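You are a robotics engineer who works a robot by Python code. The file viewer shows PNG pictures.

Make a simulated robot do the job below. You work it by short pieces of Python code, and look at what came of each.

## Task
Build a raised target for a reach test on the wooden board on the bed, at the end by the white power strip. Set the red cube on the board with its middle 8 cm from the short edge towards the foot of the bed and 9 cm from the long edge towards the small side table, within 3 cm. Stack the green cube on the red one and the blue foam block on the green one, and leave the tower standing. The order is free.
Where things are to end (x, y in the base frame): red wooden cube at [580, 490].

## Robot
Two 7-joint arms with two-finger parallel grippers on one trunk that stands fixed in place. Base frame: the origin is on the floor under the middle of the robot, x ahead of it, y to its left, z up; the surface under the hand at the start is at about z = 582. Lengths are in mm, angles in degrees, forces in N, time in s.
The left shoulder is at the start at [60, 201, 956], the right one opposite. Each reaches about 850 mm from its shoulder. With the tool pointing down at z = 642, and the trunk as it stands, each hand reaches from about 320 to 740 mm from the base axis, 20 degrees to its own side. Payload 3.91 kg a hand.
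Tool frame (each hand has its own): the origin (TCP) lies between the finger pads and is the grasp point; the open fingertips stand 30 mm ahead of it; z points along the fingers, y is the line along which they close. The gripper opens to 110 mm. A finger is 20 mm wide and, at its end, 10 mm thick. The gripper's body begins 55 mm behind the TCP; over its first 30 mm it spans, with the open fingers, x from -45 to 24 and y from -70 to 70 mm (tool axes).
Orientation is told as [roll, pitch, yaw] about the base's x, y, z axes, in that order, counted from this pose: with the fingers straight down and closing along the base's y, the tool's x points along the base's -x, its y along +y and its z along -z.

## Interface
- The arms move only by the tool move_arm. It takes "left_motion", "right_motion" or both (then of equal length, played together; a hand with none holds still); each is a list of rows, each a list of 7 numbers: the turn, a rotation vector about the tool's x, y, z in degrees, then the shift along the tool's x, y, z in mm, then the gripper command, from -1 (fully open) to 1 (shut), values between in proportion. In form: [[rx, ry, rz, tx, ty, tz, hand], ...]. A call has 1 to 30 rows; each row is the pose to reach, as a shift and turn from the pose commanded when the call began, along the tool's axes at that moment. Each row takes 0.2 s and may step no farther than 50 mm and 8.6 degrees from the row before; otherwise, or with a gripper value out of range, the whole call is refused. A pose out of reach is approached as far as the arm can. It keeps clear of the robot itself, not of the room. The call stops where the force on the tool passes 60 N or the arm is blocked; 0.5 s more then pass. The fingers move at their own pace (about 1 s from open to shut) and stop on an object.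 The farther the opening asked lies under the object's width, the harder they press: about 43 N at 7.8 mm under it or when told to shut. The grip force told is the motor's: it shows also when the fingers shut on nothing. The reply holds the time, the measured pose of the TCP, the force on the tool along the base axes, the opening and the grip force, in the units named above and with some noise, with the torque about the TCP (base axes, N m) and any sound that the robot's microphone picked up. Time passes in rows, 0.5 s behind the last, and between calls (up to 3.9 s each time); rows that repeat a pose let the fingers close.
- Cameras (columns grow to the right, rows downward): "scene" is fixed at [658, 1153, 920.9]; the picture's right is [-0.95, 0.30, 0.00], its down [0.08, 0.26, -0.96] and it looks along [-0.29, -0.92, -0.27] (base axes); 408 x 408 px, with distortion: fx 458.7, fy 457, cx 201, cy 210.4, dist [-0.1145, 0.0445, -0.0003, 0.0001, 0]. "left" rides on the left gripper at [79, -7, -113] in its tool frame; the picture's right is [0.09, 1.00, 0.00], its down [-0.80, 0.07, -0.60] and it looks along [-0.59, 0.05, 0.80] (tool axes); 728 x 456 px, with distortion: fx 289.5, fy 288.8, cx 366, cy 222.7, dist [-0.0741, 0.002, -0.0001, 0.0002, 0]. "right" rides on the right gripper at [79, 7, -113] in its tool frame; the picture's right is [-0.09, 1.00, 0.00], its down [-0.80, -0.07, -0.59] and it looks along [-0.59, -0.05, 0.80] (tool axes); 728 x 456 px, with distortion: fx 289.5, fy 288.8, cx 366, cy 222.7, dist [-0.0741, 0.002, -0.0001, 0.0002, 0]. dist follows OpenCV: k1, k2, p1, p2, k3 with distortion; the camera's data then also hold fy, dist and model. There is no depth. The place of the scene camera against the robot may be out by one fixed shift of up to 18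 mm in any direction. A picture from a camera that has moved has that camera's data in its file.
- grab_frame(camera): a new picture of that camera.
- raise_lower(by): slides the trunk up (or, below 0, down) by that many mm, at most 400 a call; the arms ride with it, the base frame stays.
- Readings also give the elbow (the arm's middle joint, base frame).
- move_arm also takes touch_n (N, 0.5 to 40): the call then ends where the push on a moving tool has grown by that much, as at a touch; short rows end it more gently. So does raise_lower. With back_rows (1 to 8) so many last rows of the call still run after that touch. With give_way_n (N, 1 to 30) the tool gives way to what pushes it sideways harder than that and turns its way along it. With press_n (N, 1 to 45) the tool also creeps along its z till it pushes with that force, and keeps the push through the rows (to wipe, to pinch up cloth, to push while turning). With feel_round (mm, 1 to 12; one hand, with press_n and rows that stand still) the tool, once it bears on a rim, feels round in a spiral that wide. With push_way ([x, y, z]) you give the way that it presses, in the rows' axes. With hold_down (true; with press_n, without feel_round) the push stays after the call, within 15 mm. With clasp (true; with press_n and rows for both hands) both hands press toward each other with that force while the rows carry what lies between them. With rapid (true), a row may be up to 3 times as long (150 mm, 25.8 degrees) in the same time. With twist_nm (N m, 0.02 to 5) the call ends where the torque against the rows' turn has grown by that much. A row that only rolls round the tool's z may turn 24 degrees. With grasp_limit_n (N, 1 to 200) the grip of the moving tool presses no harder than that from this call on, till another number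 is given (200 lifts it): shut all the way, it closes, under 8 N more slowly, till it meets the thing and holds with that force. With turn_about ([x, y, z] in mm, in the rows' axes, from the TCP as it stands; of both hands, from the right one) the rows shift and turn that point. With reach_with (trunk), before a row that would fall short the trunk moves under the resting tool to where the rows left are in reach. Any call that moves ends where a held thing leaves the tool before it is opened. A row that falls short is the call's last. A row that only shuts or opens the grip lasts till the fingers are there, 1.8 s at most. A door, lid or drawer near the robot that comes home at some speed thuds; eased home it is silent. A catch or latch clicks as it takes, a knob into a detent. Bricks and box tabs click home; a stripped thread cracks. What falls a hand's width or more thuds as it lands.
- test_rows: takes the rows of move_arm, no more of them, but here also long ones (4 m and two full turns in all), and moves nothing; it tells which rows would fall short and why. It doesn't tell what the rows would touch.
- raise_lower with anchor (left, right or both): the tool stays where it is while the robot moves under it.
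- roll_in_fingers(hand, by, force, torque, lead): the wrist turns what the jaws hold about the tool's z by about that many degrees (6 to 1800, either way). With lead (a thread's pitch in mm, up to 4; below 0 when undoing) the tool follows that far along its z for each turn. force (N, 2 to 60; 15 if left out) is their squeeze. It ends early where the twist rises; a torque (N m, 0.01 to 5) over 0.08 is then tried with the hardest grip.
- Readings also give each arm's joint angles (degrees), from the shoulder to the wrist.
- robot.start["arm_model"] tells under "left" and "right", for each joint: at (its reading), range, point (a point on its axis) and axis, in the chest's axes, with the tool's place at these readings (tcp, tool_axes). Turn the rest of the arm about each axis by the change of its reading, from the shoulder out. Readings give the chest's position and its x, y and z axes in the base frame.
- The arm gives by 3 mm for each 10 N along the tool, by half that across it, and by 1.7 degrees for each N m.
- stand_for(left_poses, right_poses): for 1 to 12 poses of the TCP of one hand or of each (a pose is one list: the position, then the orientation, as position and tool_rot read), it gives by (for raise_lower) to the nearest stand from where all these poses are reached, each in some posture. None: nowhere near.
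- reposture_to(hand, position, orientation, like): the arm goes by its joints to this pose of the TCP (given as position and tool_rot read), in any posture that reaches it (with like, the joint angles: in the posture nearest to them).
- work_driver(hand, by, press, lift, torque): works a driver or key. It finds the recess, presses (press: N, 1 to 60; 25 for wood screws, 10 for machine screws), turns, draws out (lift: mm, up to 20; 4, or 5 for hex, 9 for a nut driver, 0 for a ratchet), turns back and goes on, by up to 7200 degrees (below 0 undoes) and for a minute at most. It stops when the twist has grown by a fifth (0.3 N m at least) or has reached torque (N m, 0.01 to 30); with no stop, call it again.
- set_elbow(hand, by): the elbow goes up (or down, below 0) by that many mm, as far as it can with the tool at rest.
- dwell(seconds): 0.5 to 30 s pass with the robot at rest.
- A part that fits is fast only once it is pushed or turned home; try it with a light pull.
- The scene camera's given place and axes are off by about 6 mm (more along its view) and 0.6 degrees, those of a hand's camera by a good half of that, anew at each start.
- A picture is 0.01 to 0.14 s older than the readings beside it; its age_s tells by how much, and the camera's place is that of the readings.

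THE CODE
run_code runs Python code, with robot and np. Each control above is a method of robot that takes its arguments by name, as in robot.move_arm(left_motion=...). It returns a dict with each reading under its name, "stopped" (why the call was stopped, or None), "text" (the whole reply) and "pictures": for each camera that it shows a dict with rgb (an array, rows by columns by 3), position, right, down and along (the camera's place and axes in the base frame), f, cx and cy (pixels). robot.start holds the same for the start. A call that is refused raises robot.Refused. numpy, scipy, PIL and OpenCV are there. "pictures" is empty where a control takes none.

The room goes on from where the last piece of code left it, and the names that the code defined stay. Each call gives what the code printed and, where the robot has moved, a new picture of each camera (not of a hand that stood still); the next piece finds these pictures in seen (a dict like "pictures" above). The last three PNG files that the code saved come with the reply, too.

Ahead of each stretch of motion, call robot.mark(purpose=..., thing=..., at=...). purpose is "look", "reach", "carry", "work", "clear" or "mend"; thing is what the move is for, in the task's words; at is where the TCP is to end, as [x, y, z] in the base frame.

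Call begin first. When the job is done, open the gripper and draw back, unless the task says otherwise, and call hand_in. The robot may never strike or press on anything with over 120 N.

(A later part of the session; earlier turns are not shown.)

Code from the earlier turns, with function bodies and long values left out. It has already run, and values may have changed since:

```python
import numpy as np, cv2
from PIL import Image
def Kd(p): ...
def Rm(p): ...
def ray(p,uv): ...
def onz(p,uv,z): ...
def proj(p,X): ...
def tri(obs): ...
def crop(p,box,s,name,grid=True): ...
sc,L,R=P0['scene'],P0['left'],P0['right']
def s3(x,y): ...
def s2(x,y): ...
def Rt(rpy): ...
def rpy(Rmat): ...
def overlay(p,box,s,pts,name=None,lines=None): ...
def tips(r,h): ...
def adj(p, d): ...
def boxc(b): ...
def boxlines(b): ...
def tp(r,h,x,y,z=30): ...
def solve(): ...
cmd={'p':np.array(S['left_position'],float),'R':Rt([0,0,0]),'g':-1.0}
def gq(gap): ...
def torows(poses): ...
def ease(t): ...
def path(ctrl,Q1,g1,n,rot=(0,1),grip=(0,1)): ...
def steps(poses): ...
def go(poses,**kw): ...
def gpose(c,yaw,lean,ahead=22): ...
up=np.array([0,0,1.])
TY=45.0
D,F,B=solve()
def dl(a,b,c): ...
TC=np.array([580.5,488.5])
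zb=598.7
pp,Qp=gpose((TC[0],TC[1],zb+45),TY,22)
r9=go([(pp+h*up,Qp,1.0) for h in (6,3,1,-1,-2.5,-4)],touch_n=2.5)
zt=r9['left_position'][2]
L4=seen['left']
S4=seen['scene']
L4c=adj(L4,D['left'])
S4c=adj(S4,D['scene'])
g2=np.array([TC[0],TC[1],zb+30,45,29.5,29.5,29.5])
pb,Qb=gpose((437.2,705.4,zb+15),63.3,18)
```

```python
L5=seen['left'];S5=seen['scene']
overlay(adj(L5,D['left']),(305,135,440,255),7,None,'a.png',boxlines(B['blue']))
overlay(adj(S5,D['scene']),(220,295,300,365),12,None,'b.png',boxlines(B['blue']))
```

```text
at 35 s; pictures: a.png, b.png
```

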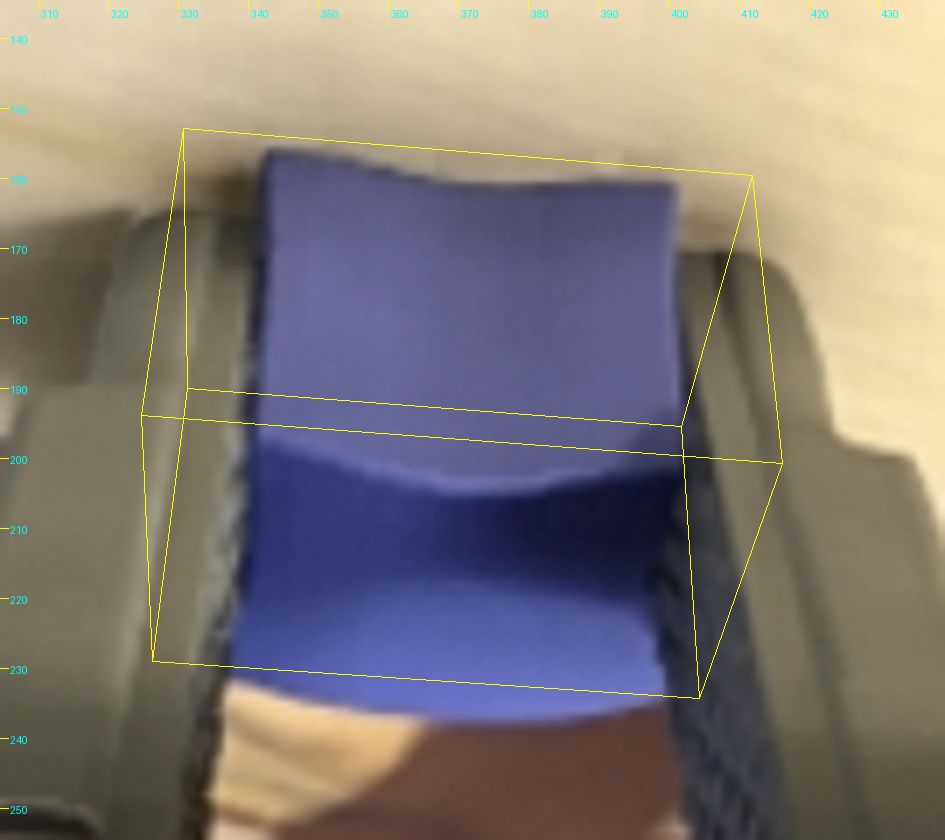

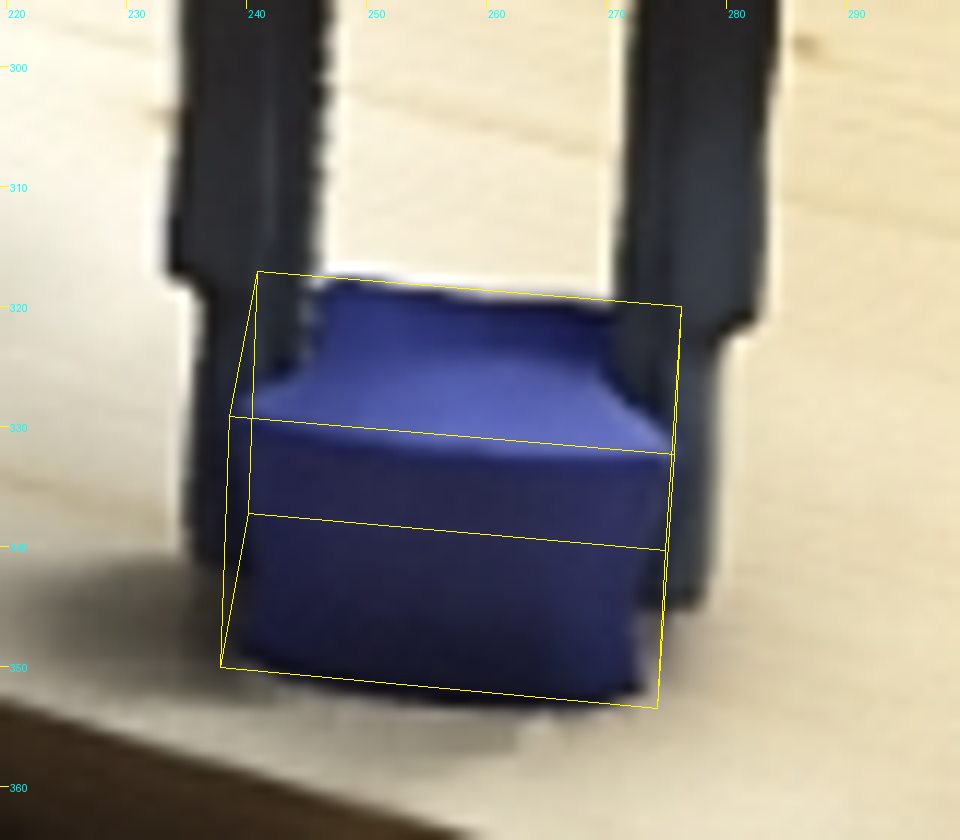

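```python
pp,Qp=gpose((TC[0],TC[1],zb+75),TY,18)
robot.mark(purpose='carry',thing='blue foam block',at=[float(v) for v in pp])
gb=gq(37.5)
r13=go([(cmd['p'].copy(),cmd['R'].copy(),gb)])
if 35<r13['left_finger_gap']<39.5:
    ps=path([cmd['p']+125*up,pp+80*up,pp+10*up],Qp,gb,16,rot=(0.15,0.85))
    print(steps(ps))
    for p,Q,g in ps:
        c=p+22*Q[:,2];print(np.round(np.linalg.norm(c[:2]-TC),1),np.round(c[2]-15-(zb+60),1),end=' | ')
    r14=go(ps)
```

```text
stopped None | cmd [434.1 699.3 634.6] [  0.  -18.   63.3]
t: 36.1
left_position: [433.7, 697.3, 633.3]
left_tool_rot: [0.2, -17.8, 63.3]
left_ft_force: [-0.2, 0.3, 0.4]
left_mean force: [0.15, -0.12, 0.27]
left_wrist_torque: [0.03, -0.02, 0.01]
left_finger_gap: 37.7
left_gripper_force: 2.8
left_joint angles: [44.2, 60.7, -19.2, 56.9, 0.8, 30.2, 12.4]
left_elbow: [273.8, 453.3, 1038.4]
left joints allow a turn about the tool's z of: [210.0, -190.0]
trunk travel left (down, up): [-400.0, 190.0]
chest position: [1.8, 1.4, 954.3]
(np.float64(30.836020012062008), np.float64(2.424841700072891))
259.9 -56.3 | 258.8 -45.8 | 254.5 -30.1 | 244.5 -11.5 | 227.5 7.0 | 204.5 23.0 | 177.2 35.7 | 147.5 44.6 | 116.8 49.9 | 86.7 51.6 | 58.7 49.8 | 34.1 44.3 | 15.0 35.2 | 3.7 23.6 | 0.2 13.7 | 0.0 10.0 | stopped None | cmd [575.7 483.7 704.6] [ -0. -18.  45.]
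t: 39.7
left_position: [574.6, 484.1, 703.6]
left_tool_rot: [0.0, -17.9, 45.4]
left_ft_force: [-0.4, 0.6, -0.2]
left_wrist_torque: [0.02, 0.01, -0.02]
left_finger_gap: 38.2
left_gripper_force: 2.1
left_joint angles: [13.6, 55.1, -24.9, 71.6, -6.7, 29.6, 24.4]
left_elbow: [329.9, 330.3, 1117.1]
left joints allow a turn about the tool's z of: [230.0, -190.0]
trunk travel left (down, up): [-400.0, 190.0]
chest position: [2.2, 0.9, 954.3]
at 40 s; pictures: scene, left
```

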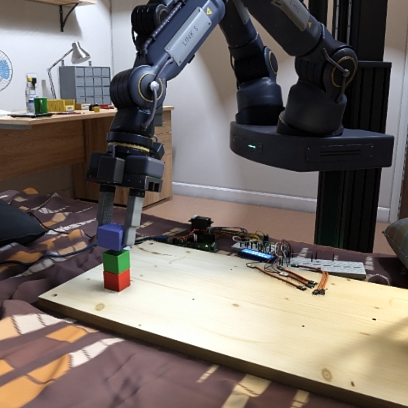

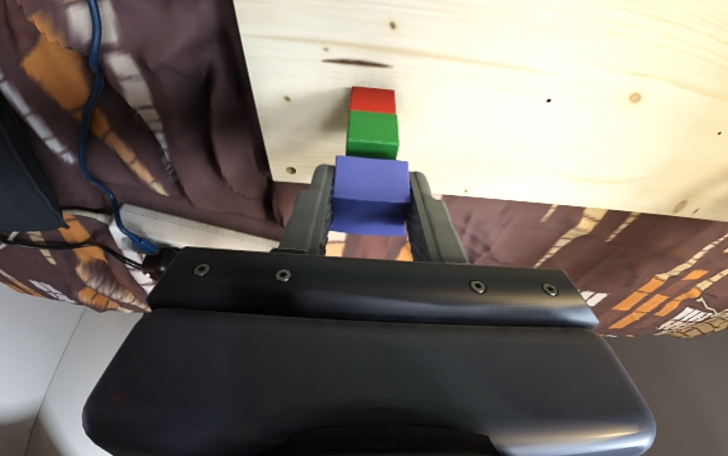

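```python
L6=seen['left'];S6=seen['scene'];L6c=adj(L6,D['left']);S6c=adj(S6,D['scene'])
bexp=np.array([TC[0],TC[1],zb+70,45,29.5,40,29.5])
overlay(L6c,(315,80,430,245),6,None,'a.png',boxlines(g2)+boxlines(bexp))
overlay(S6c,(85,210,150,300),12,None,'b.png',boxlines(g2)+boxlines(bexp))
print(L6['position'],cmd['p']+cmd['R']@np.array([79,-7,-113]))
```

```text
[502.4 400.  787.6] [502.8 400.9 787.7]
at 40 s; pictures: a.png, b.png
```

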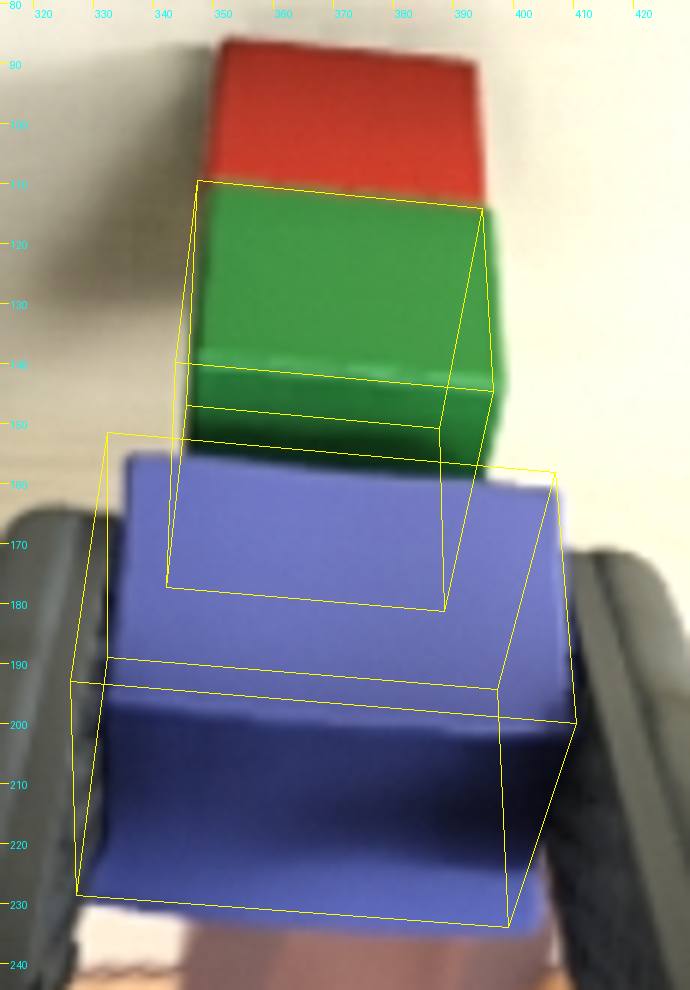

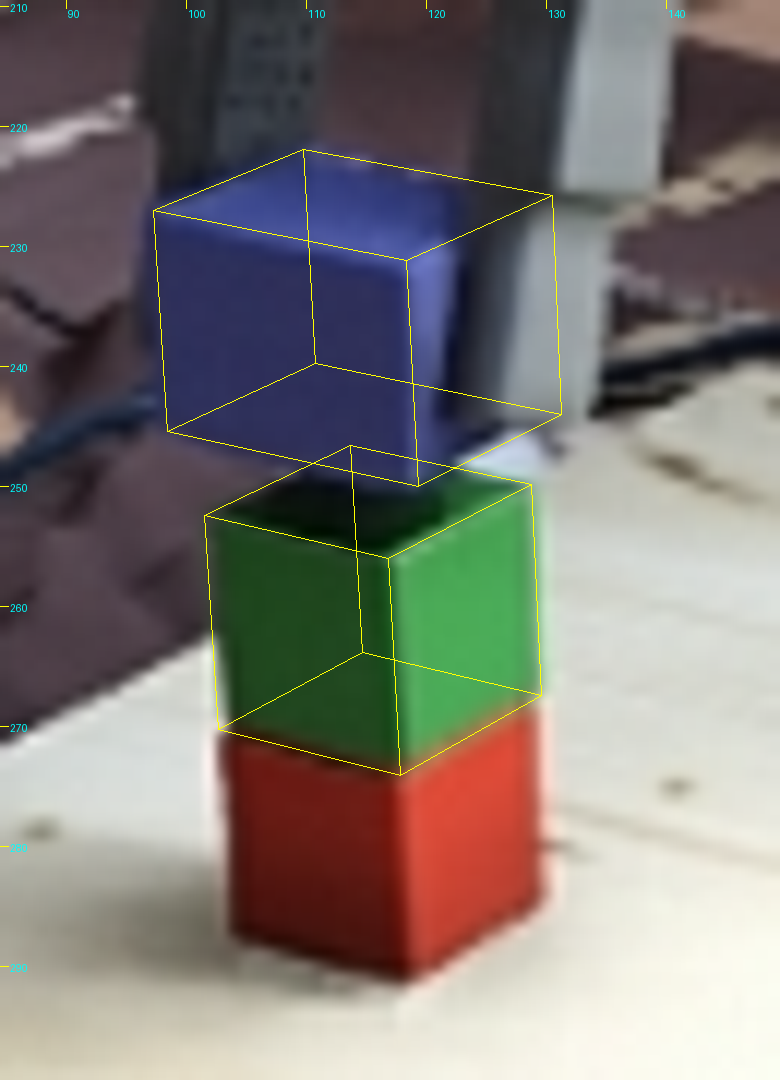

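```python
off=-2.0*np.array([np.cos(np.pi/4),np.sin(np.pi/4),0])
pf=pp+off-0.5*up
robot.mark(purpose='carry',thing='blue foam block',at=[float(v) for v in pf])
r15=go([(pp+off*0.7+6.5*up,Qp,gb),(pf+3.5*up,Qp,gb),(pf+1.2*up,Qp,gb),(pf,Qp,gb)],touch_n=2.5)
```

```text
stopped None | cmd [574.3 482.3 694.1] [  0. -18.  45.]
t: 41.0
left_position: [573.0, 480.4, 694.1]
left_tool_rot: [0.0, -17.9, 45.4]
left_ft_force: [0.2, 0.3, 0.0]
left_wrist_torque: [0.03, -0.01, 0.02]
left_finger_gap: 38.2
left_gripper_force: 2.8
left_joint angles: [13.8, 56.1, -24.9, 71.9, -6.6, 28.3, 24.6]
left_elbow: [332.8, 330.2, 1112.5]
left joints allow a turn about the tool's z of: [230.0, -190.0]
trunk travel left (down, up): [-400.0, 190.0]
chest position: [2.1, 0.9, 954.3]
at 41 s; pictures: scene, left
```

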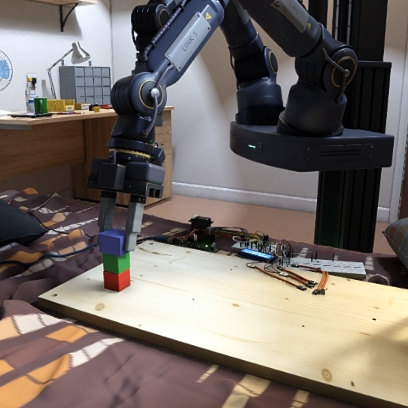

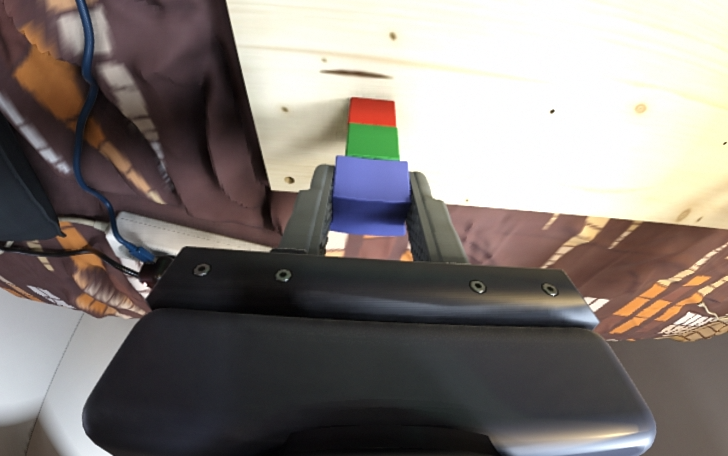

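```python
L7=seen['left'];S7=seen['scene']
crop(L7,(315,90,430,245),6,'a.png');crop(S7,(85,215,150,300),12,'b.png')
print(L7['position'],cmd['p']+cmd['R']@np.array([79,-7,-113]))
```

```text
[500.9 398.6 777.5] [501.4 399.5 777.2]
at 41 s; pictures: a.png, b.png
```

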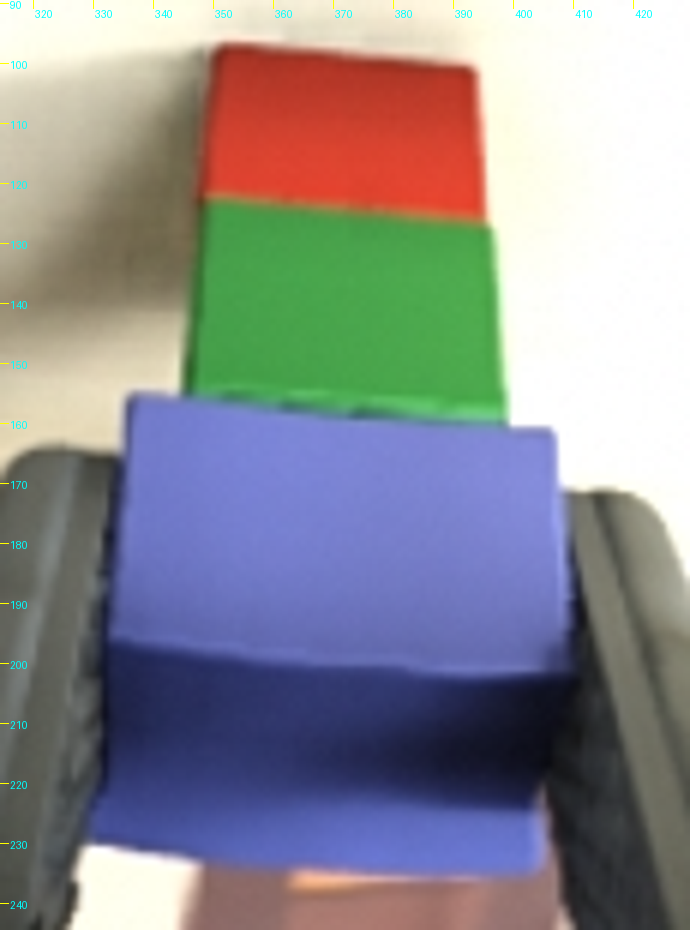

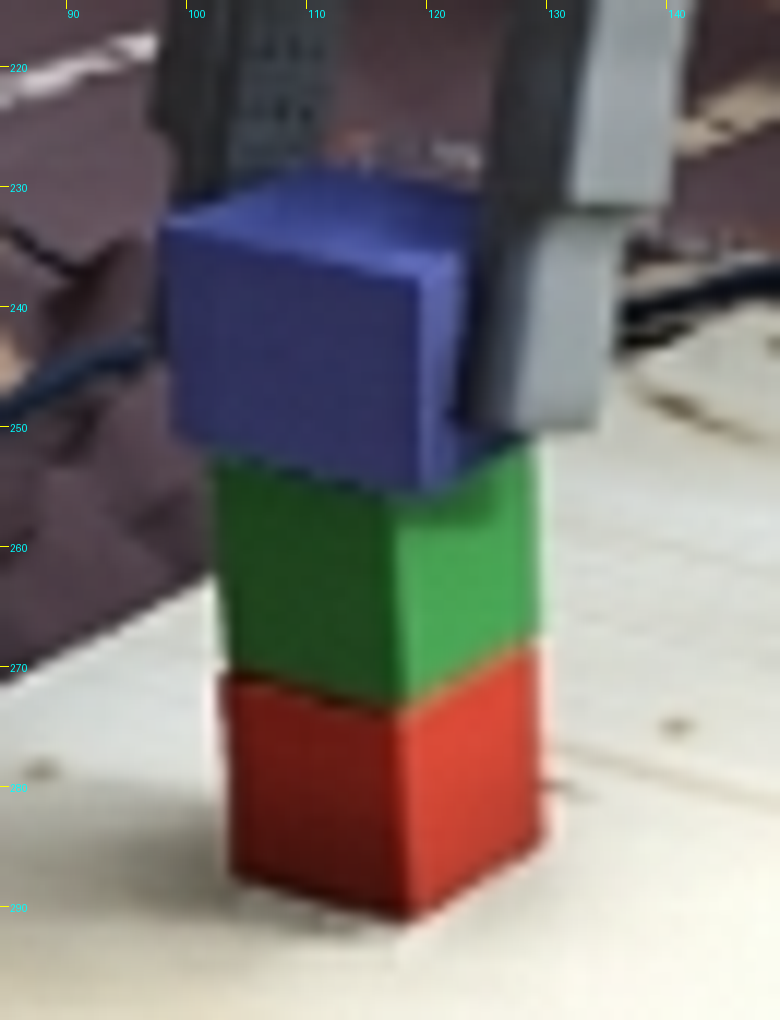

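```python
p0=cmd['p']-0.6*up
end=p0+np.array([-60,-60,125])
robot.mark(purpose='clear',thing='blue foam block',at=[float(v) for v in end])
rel=[(p0,Qp,gq(42)),(p0,Qp,gq(47)),(p0,Qp,gq(74))]
save=dict(cmd);cmd.update(p=p0,g=gq(74))
ret=path([p0+np.array([-8,-8,70]),end],Qp,-1.0,9,grip=(0.1,0.8));cmd.update(save)
r16=go(rel+ret)
```

```text
stopped None | cmd [514.3 422.3 818.5] [  0. -18.  45.]
t: 44.3
left_position: [511.8, 421.5, 818.3]
left_tool_rot: [0.0, -18.0, 45.1]
left_ft_force: [-0.5, -0.6, -0.5]
left_wrist_torque: [0.0, -0.01, -0.01]
left_finger_gap: 108.8
left_gripper_force: 0.0
left_joint angles: [-4.2, 34.7, -33.8, 93.4, -12.3, 32.1, 31.3]
left_elbow: [252.2, 284.2, 1221.1]
left joints allow a turn about the tool's z of: [230.0, -190.0]
trunk travel left (down, up): [-400.0, 190.0]
chest position: [1.9, 0.8, 954.3]
at 44 s; pictures: scene, left
```

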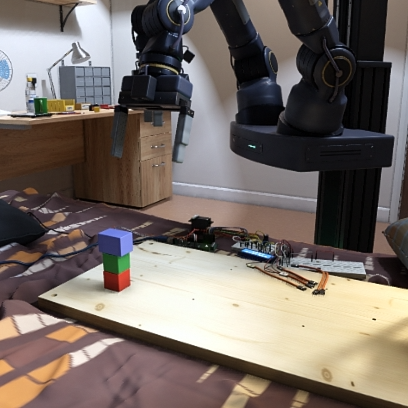

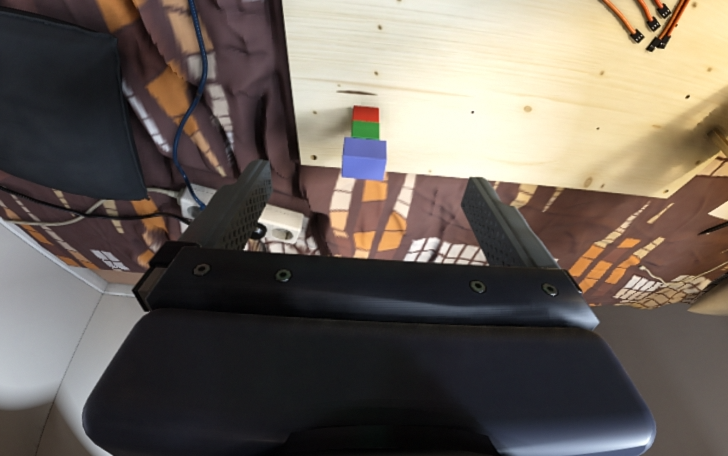

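```python
Sf=robot.grab_frame(camera='scene')['pictures']['scene'];Lf=robot.grab_frame(camera='left')['pictures']['left']
Lfc=adj(Lf,D['left']);Sfc=adj(Sf,D['scene'])
b3=np.array([TC[0],TC[1],zb+60,45,29.5,44,29.5])
a=overlay(Sfc,(85,215,150,300),9,None,None,boxlines(B['red2'])+boxlines(b3));b=overlay(Lfc,(330,95,400,185),8,None,None,boxlines(B['red2'])+boxlines(b3))
c=Image.new('RGB',(a.width+b.width,max(a.height,b.height)));c.paste(a,(0,0));c.paste(b,(a.width,0));c.save('a.png')
Image.fromarray(np.hstack([sc['rgb'],Sf['rgb']])).resize((1632,816),Image.LANCZOS).save('b.png')
L2c=Lfc
print('short',dl((283,0),(300.5,164),B['red2'][:2]),'long',dl((300.5,164),(667,198),B['red2'][:2]))
```

```text
short (np.float64(84.75895682775703), np.float64(44.72705113595272)) long (np.float64(83.92296945062299), np.float64(135.13158290638648))
at 44 s; pictures: a.png, b.png
```

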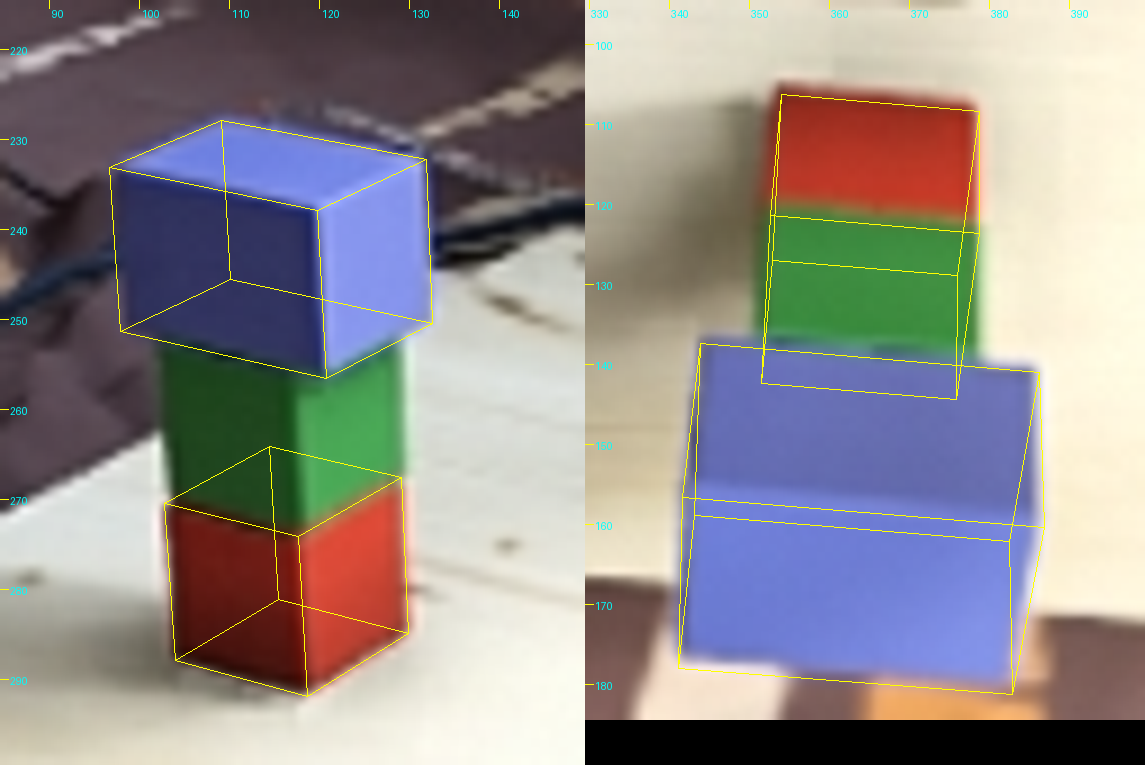

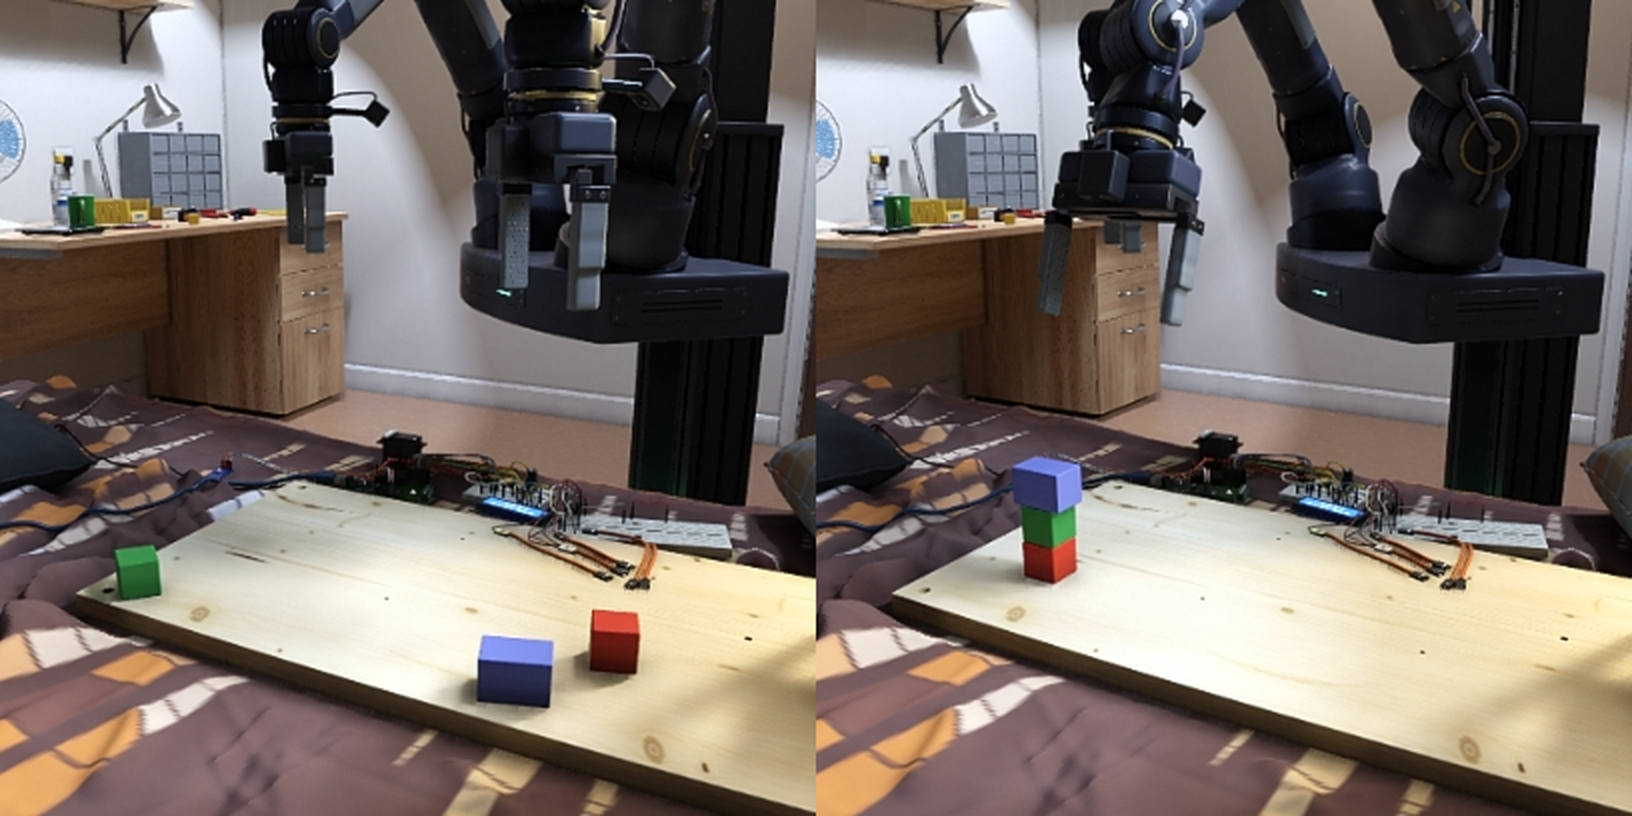

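Request:
hand_in()

```text
Handed in.
```

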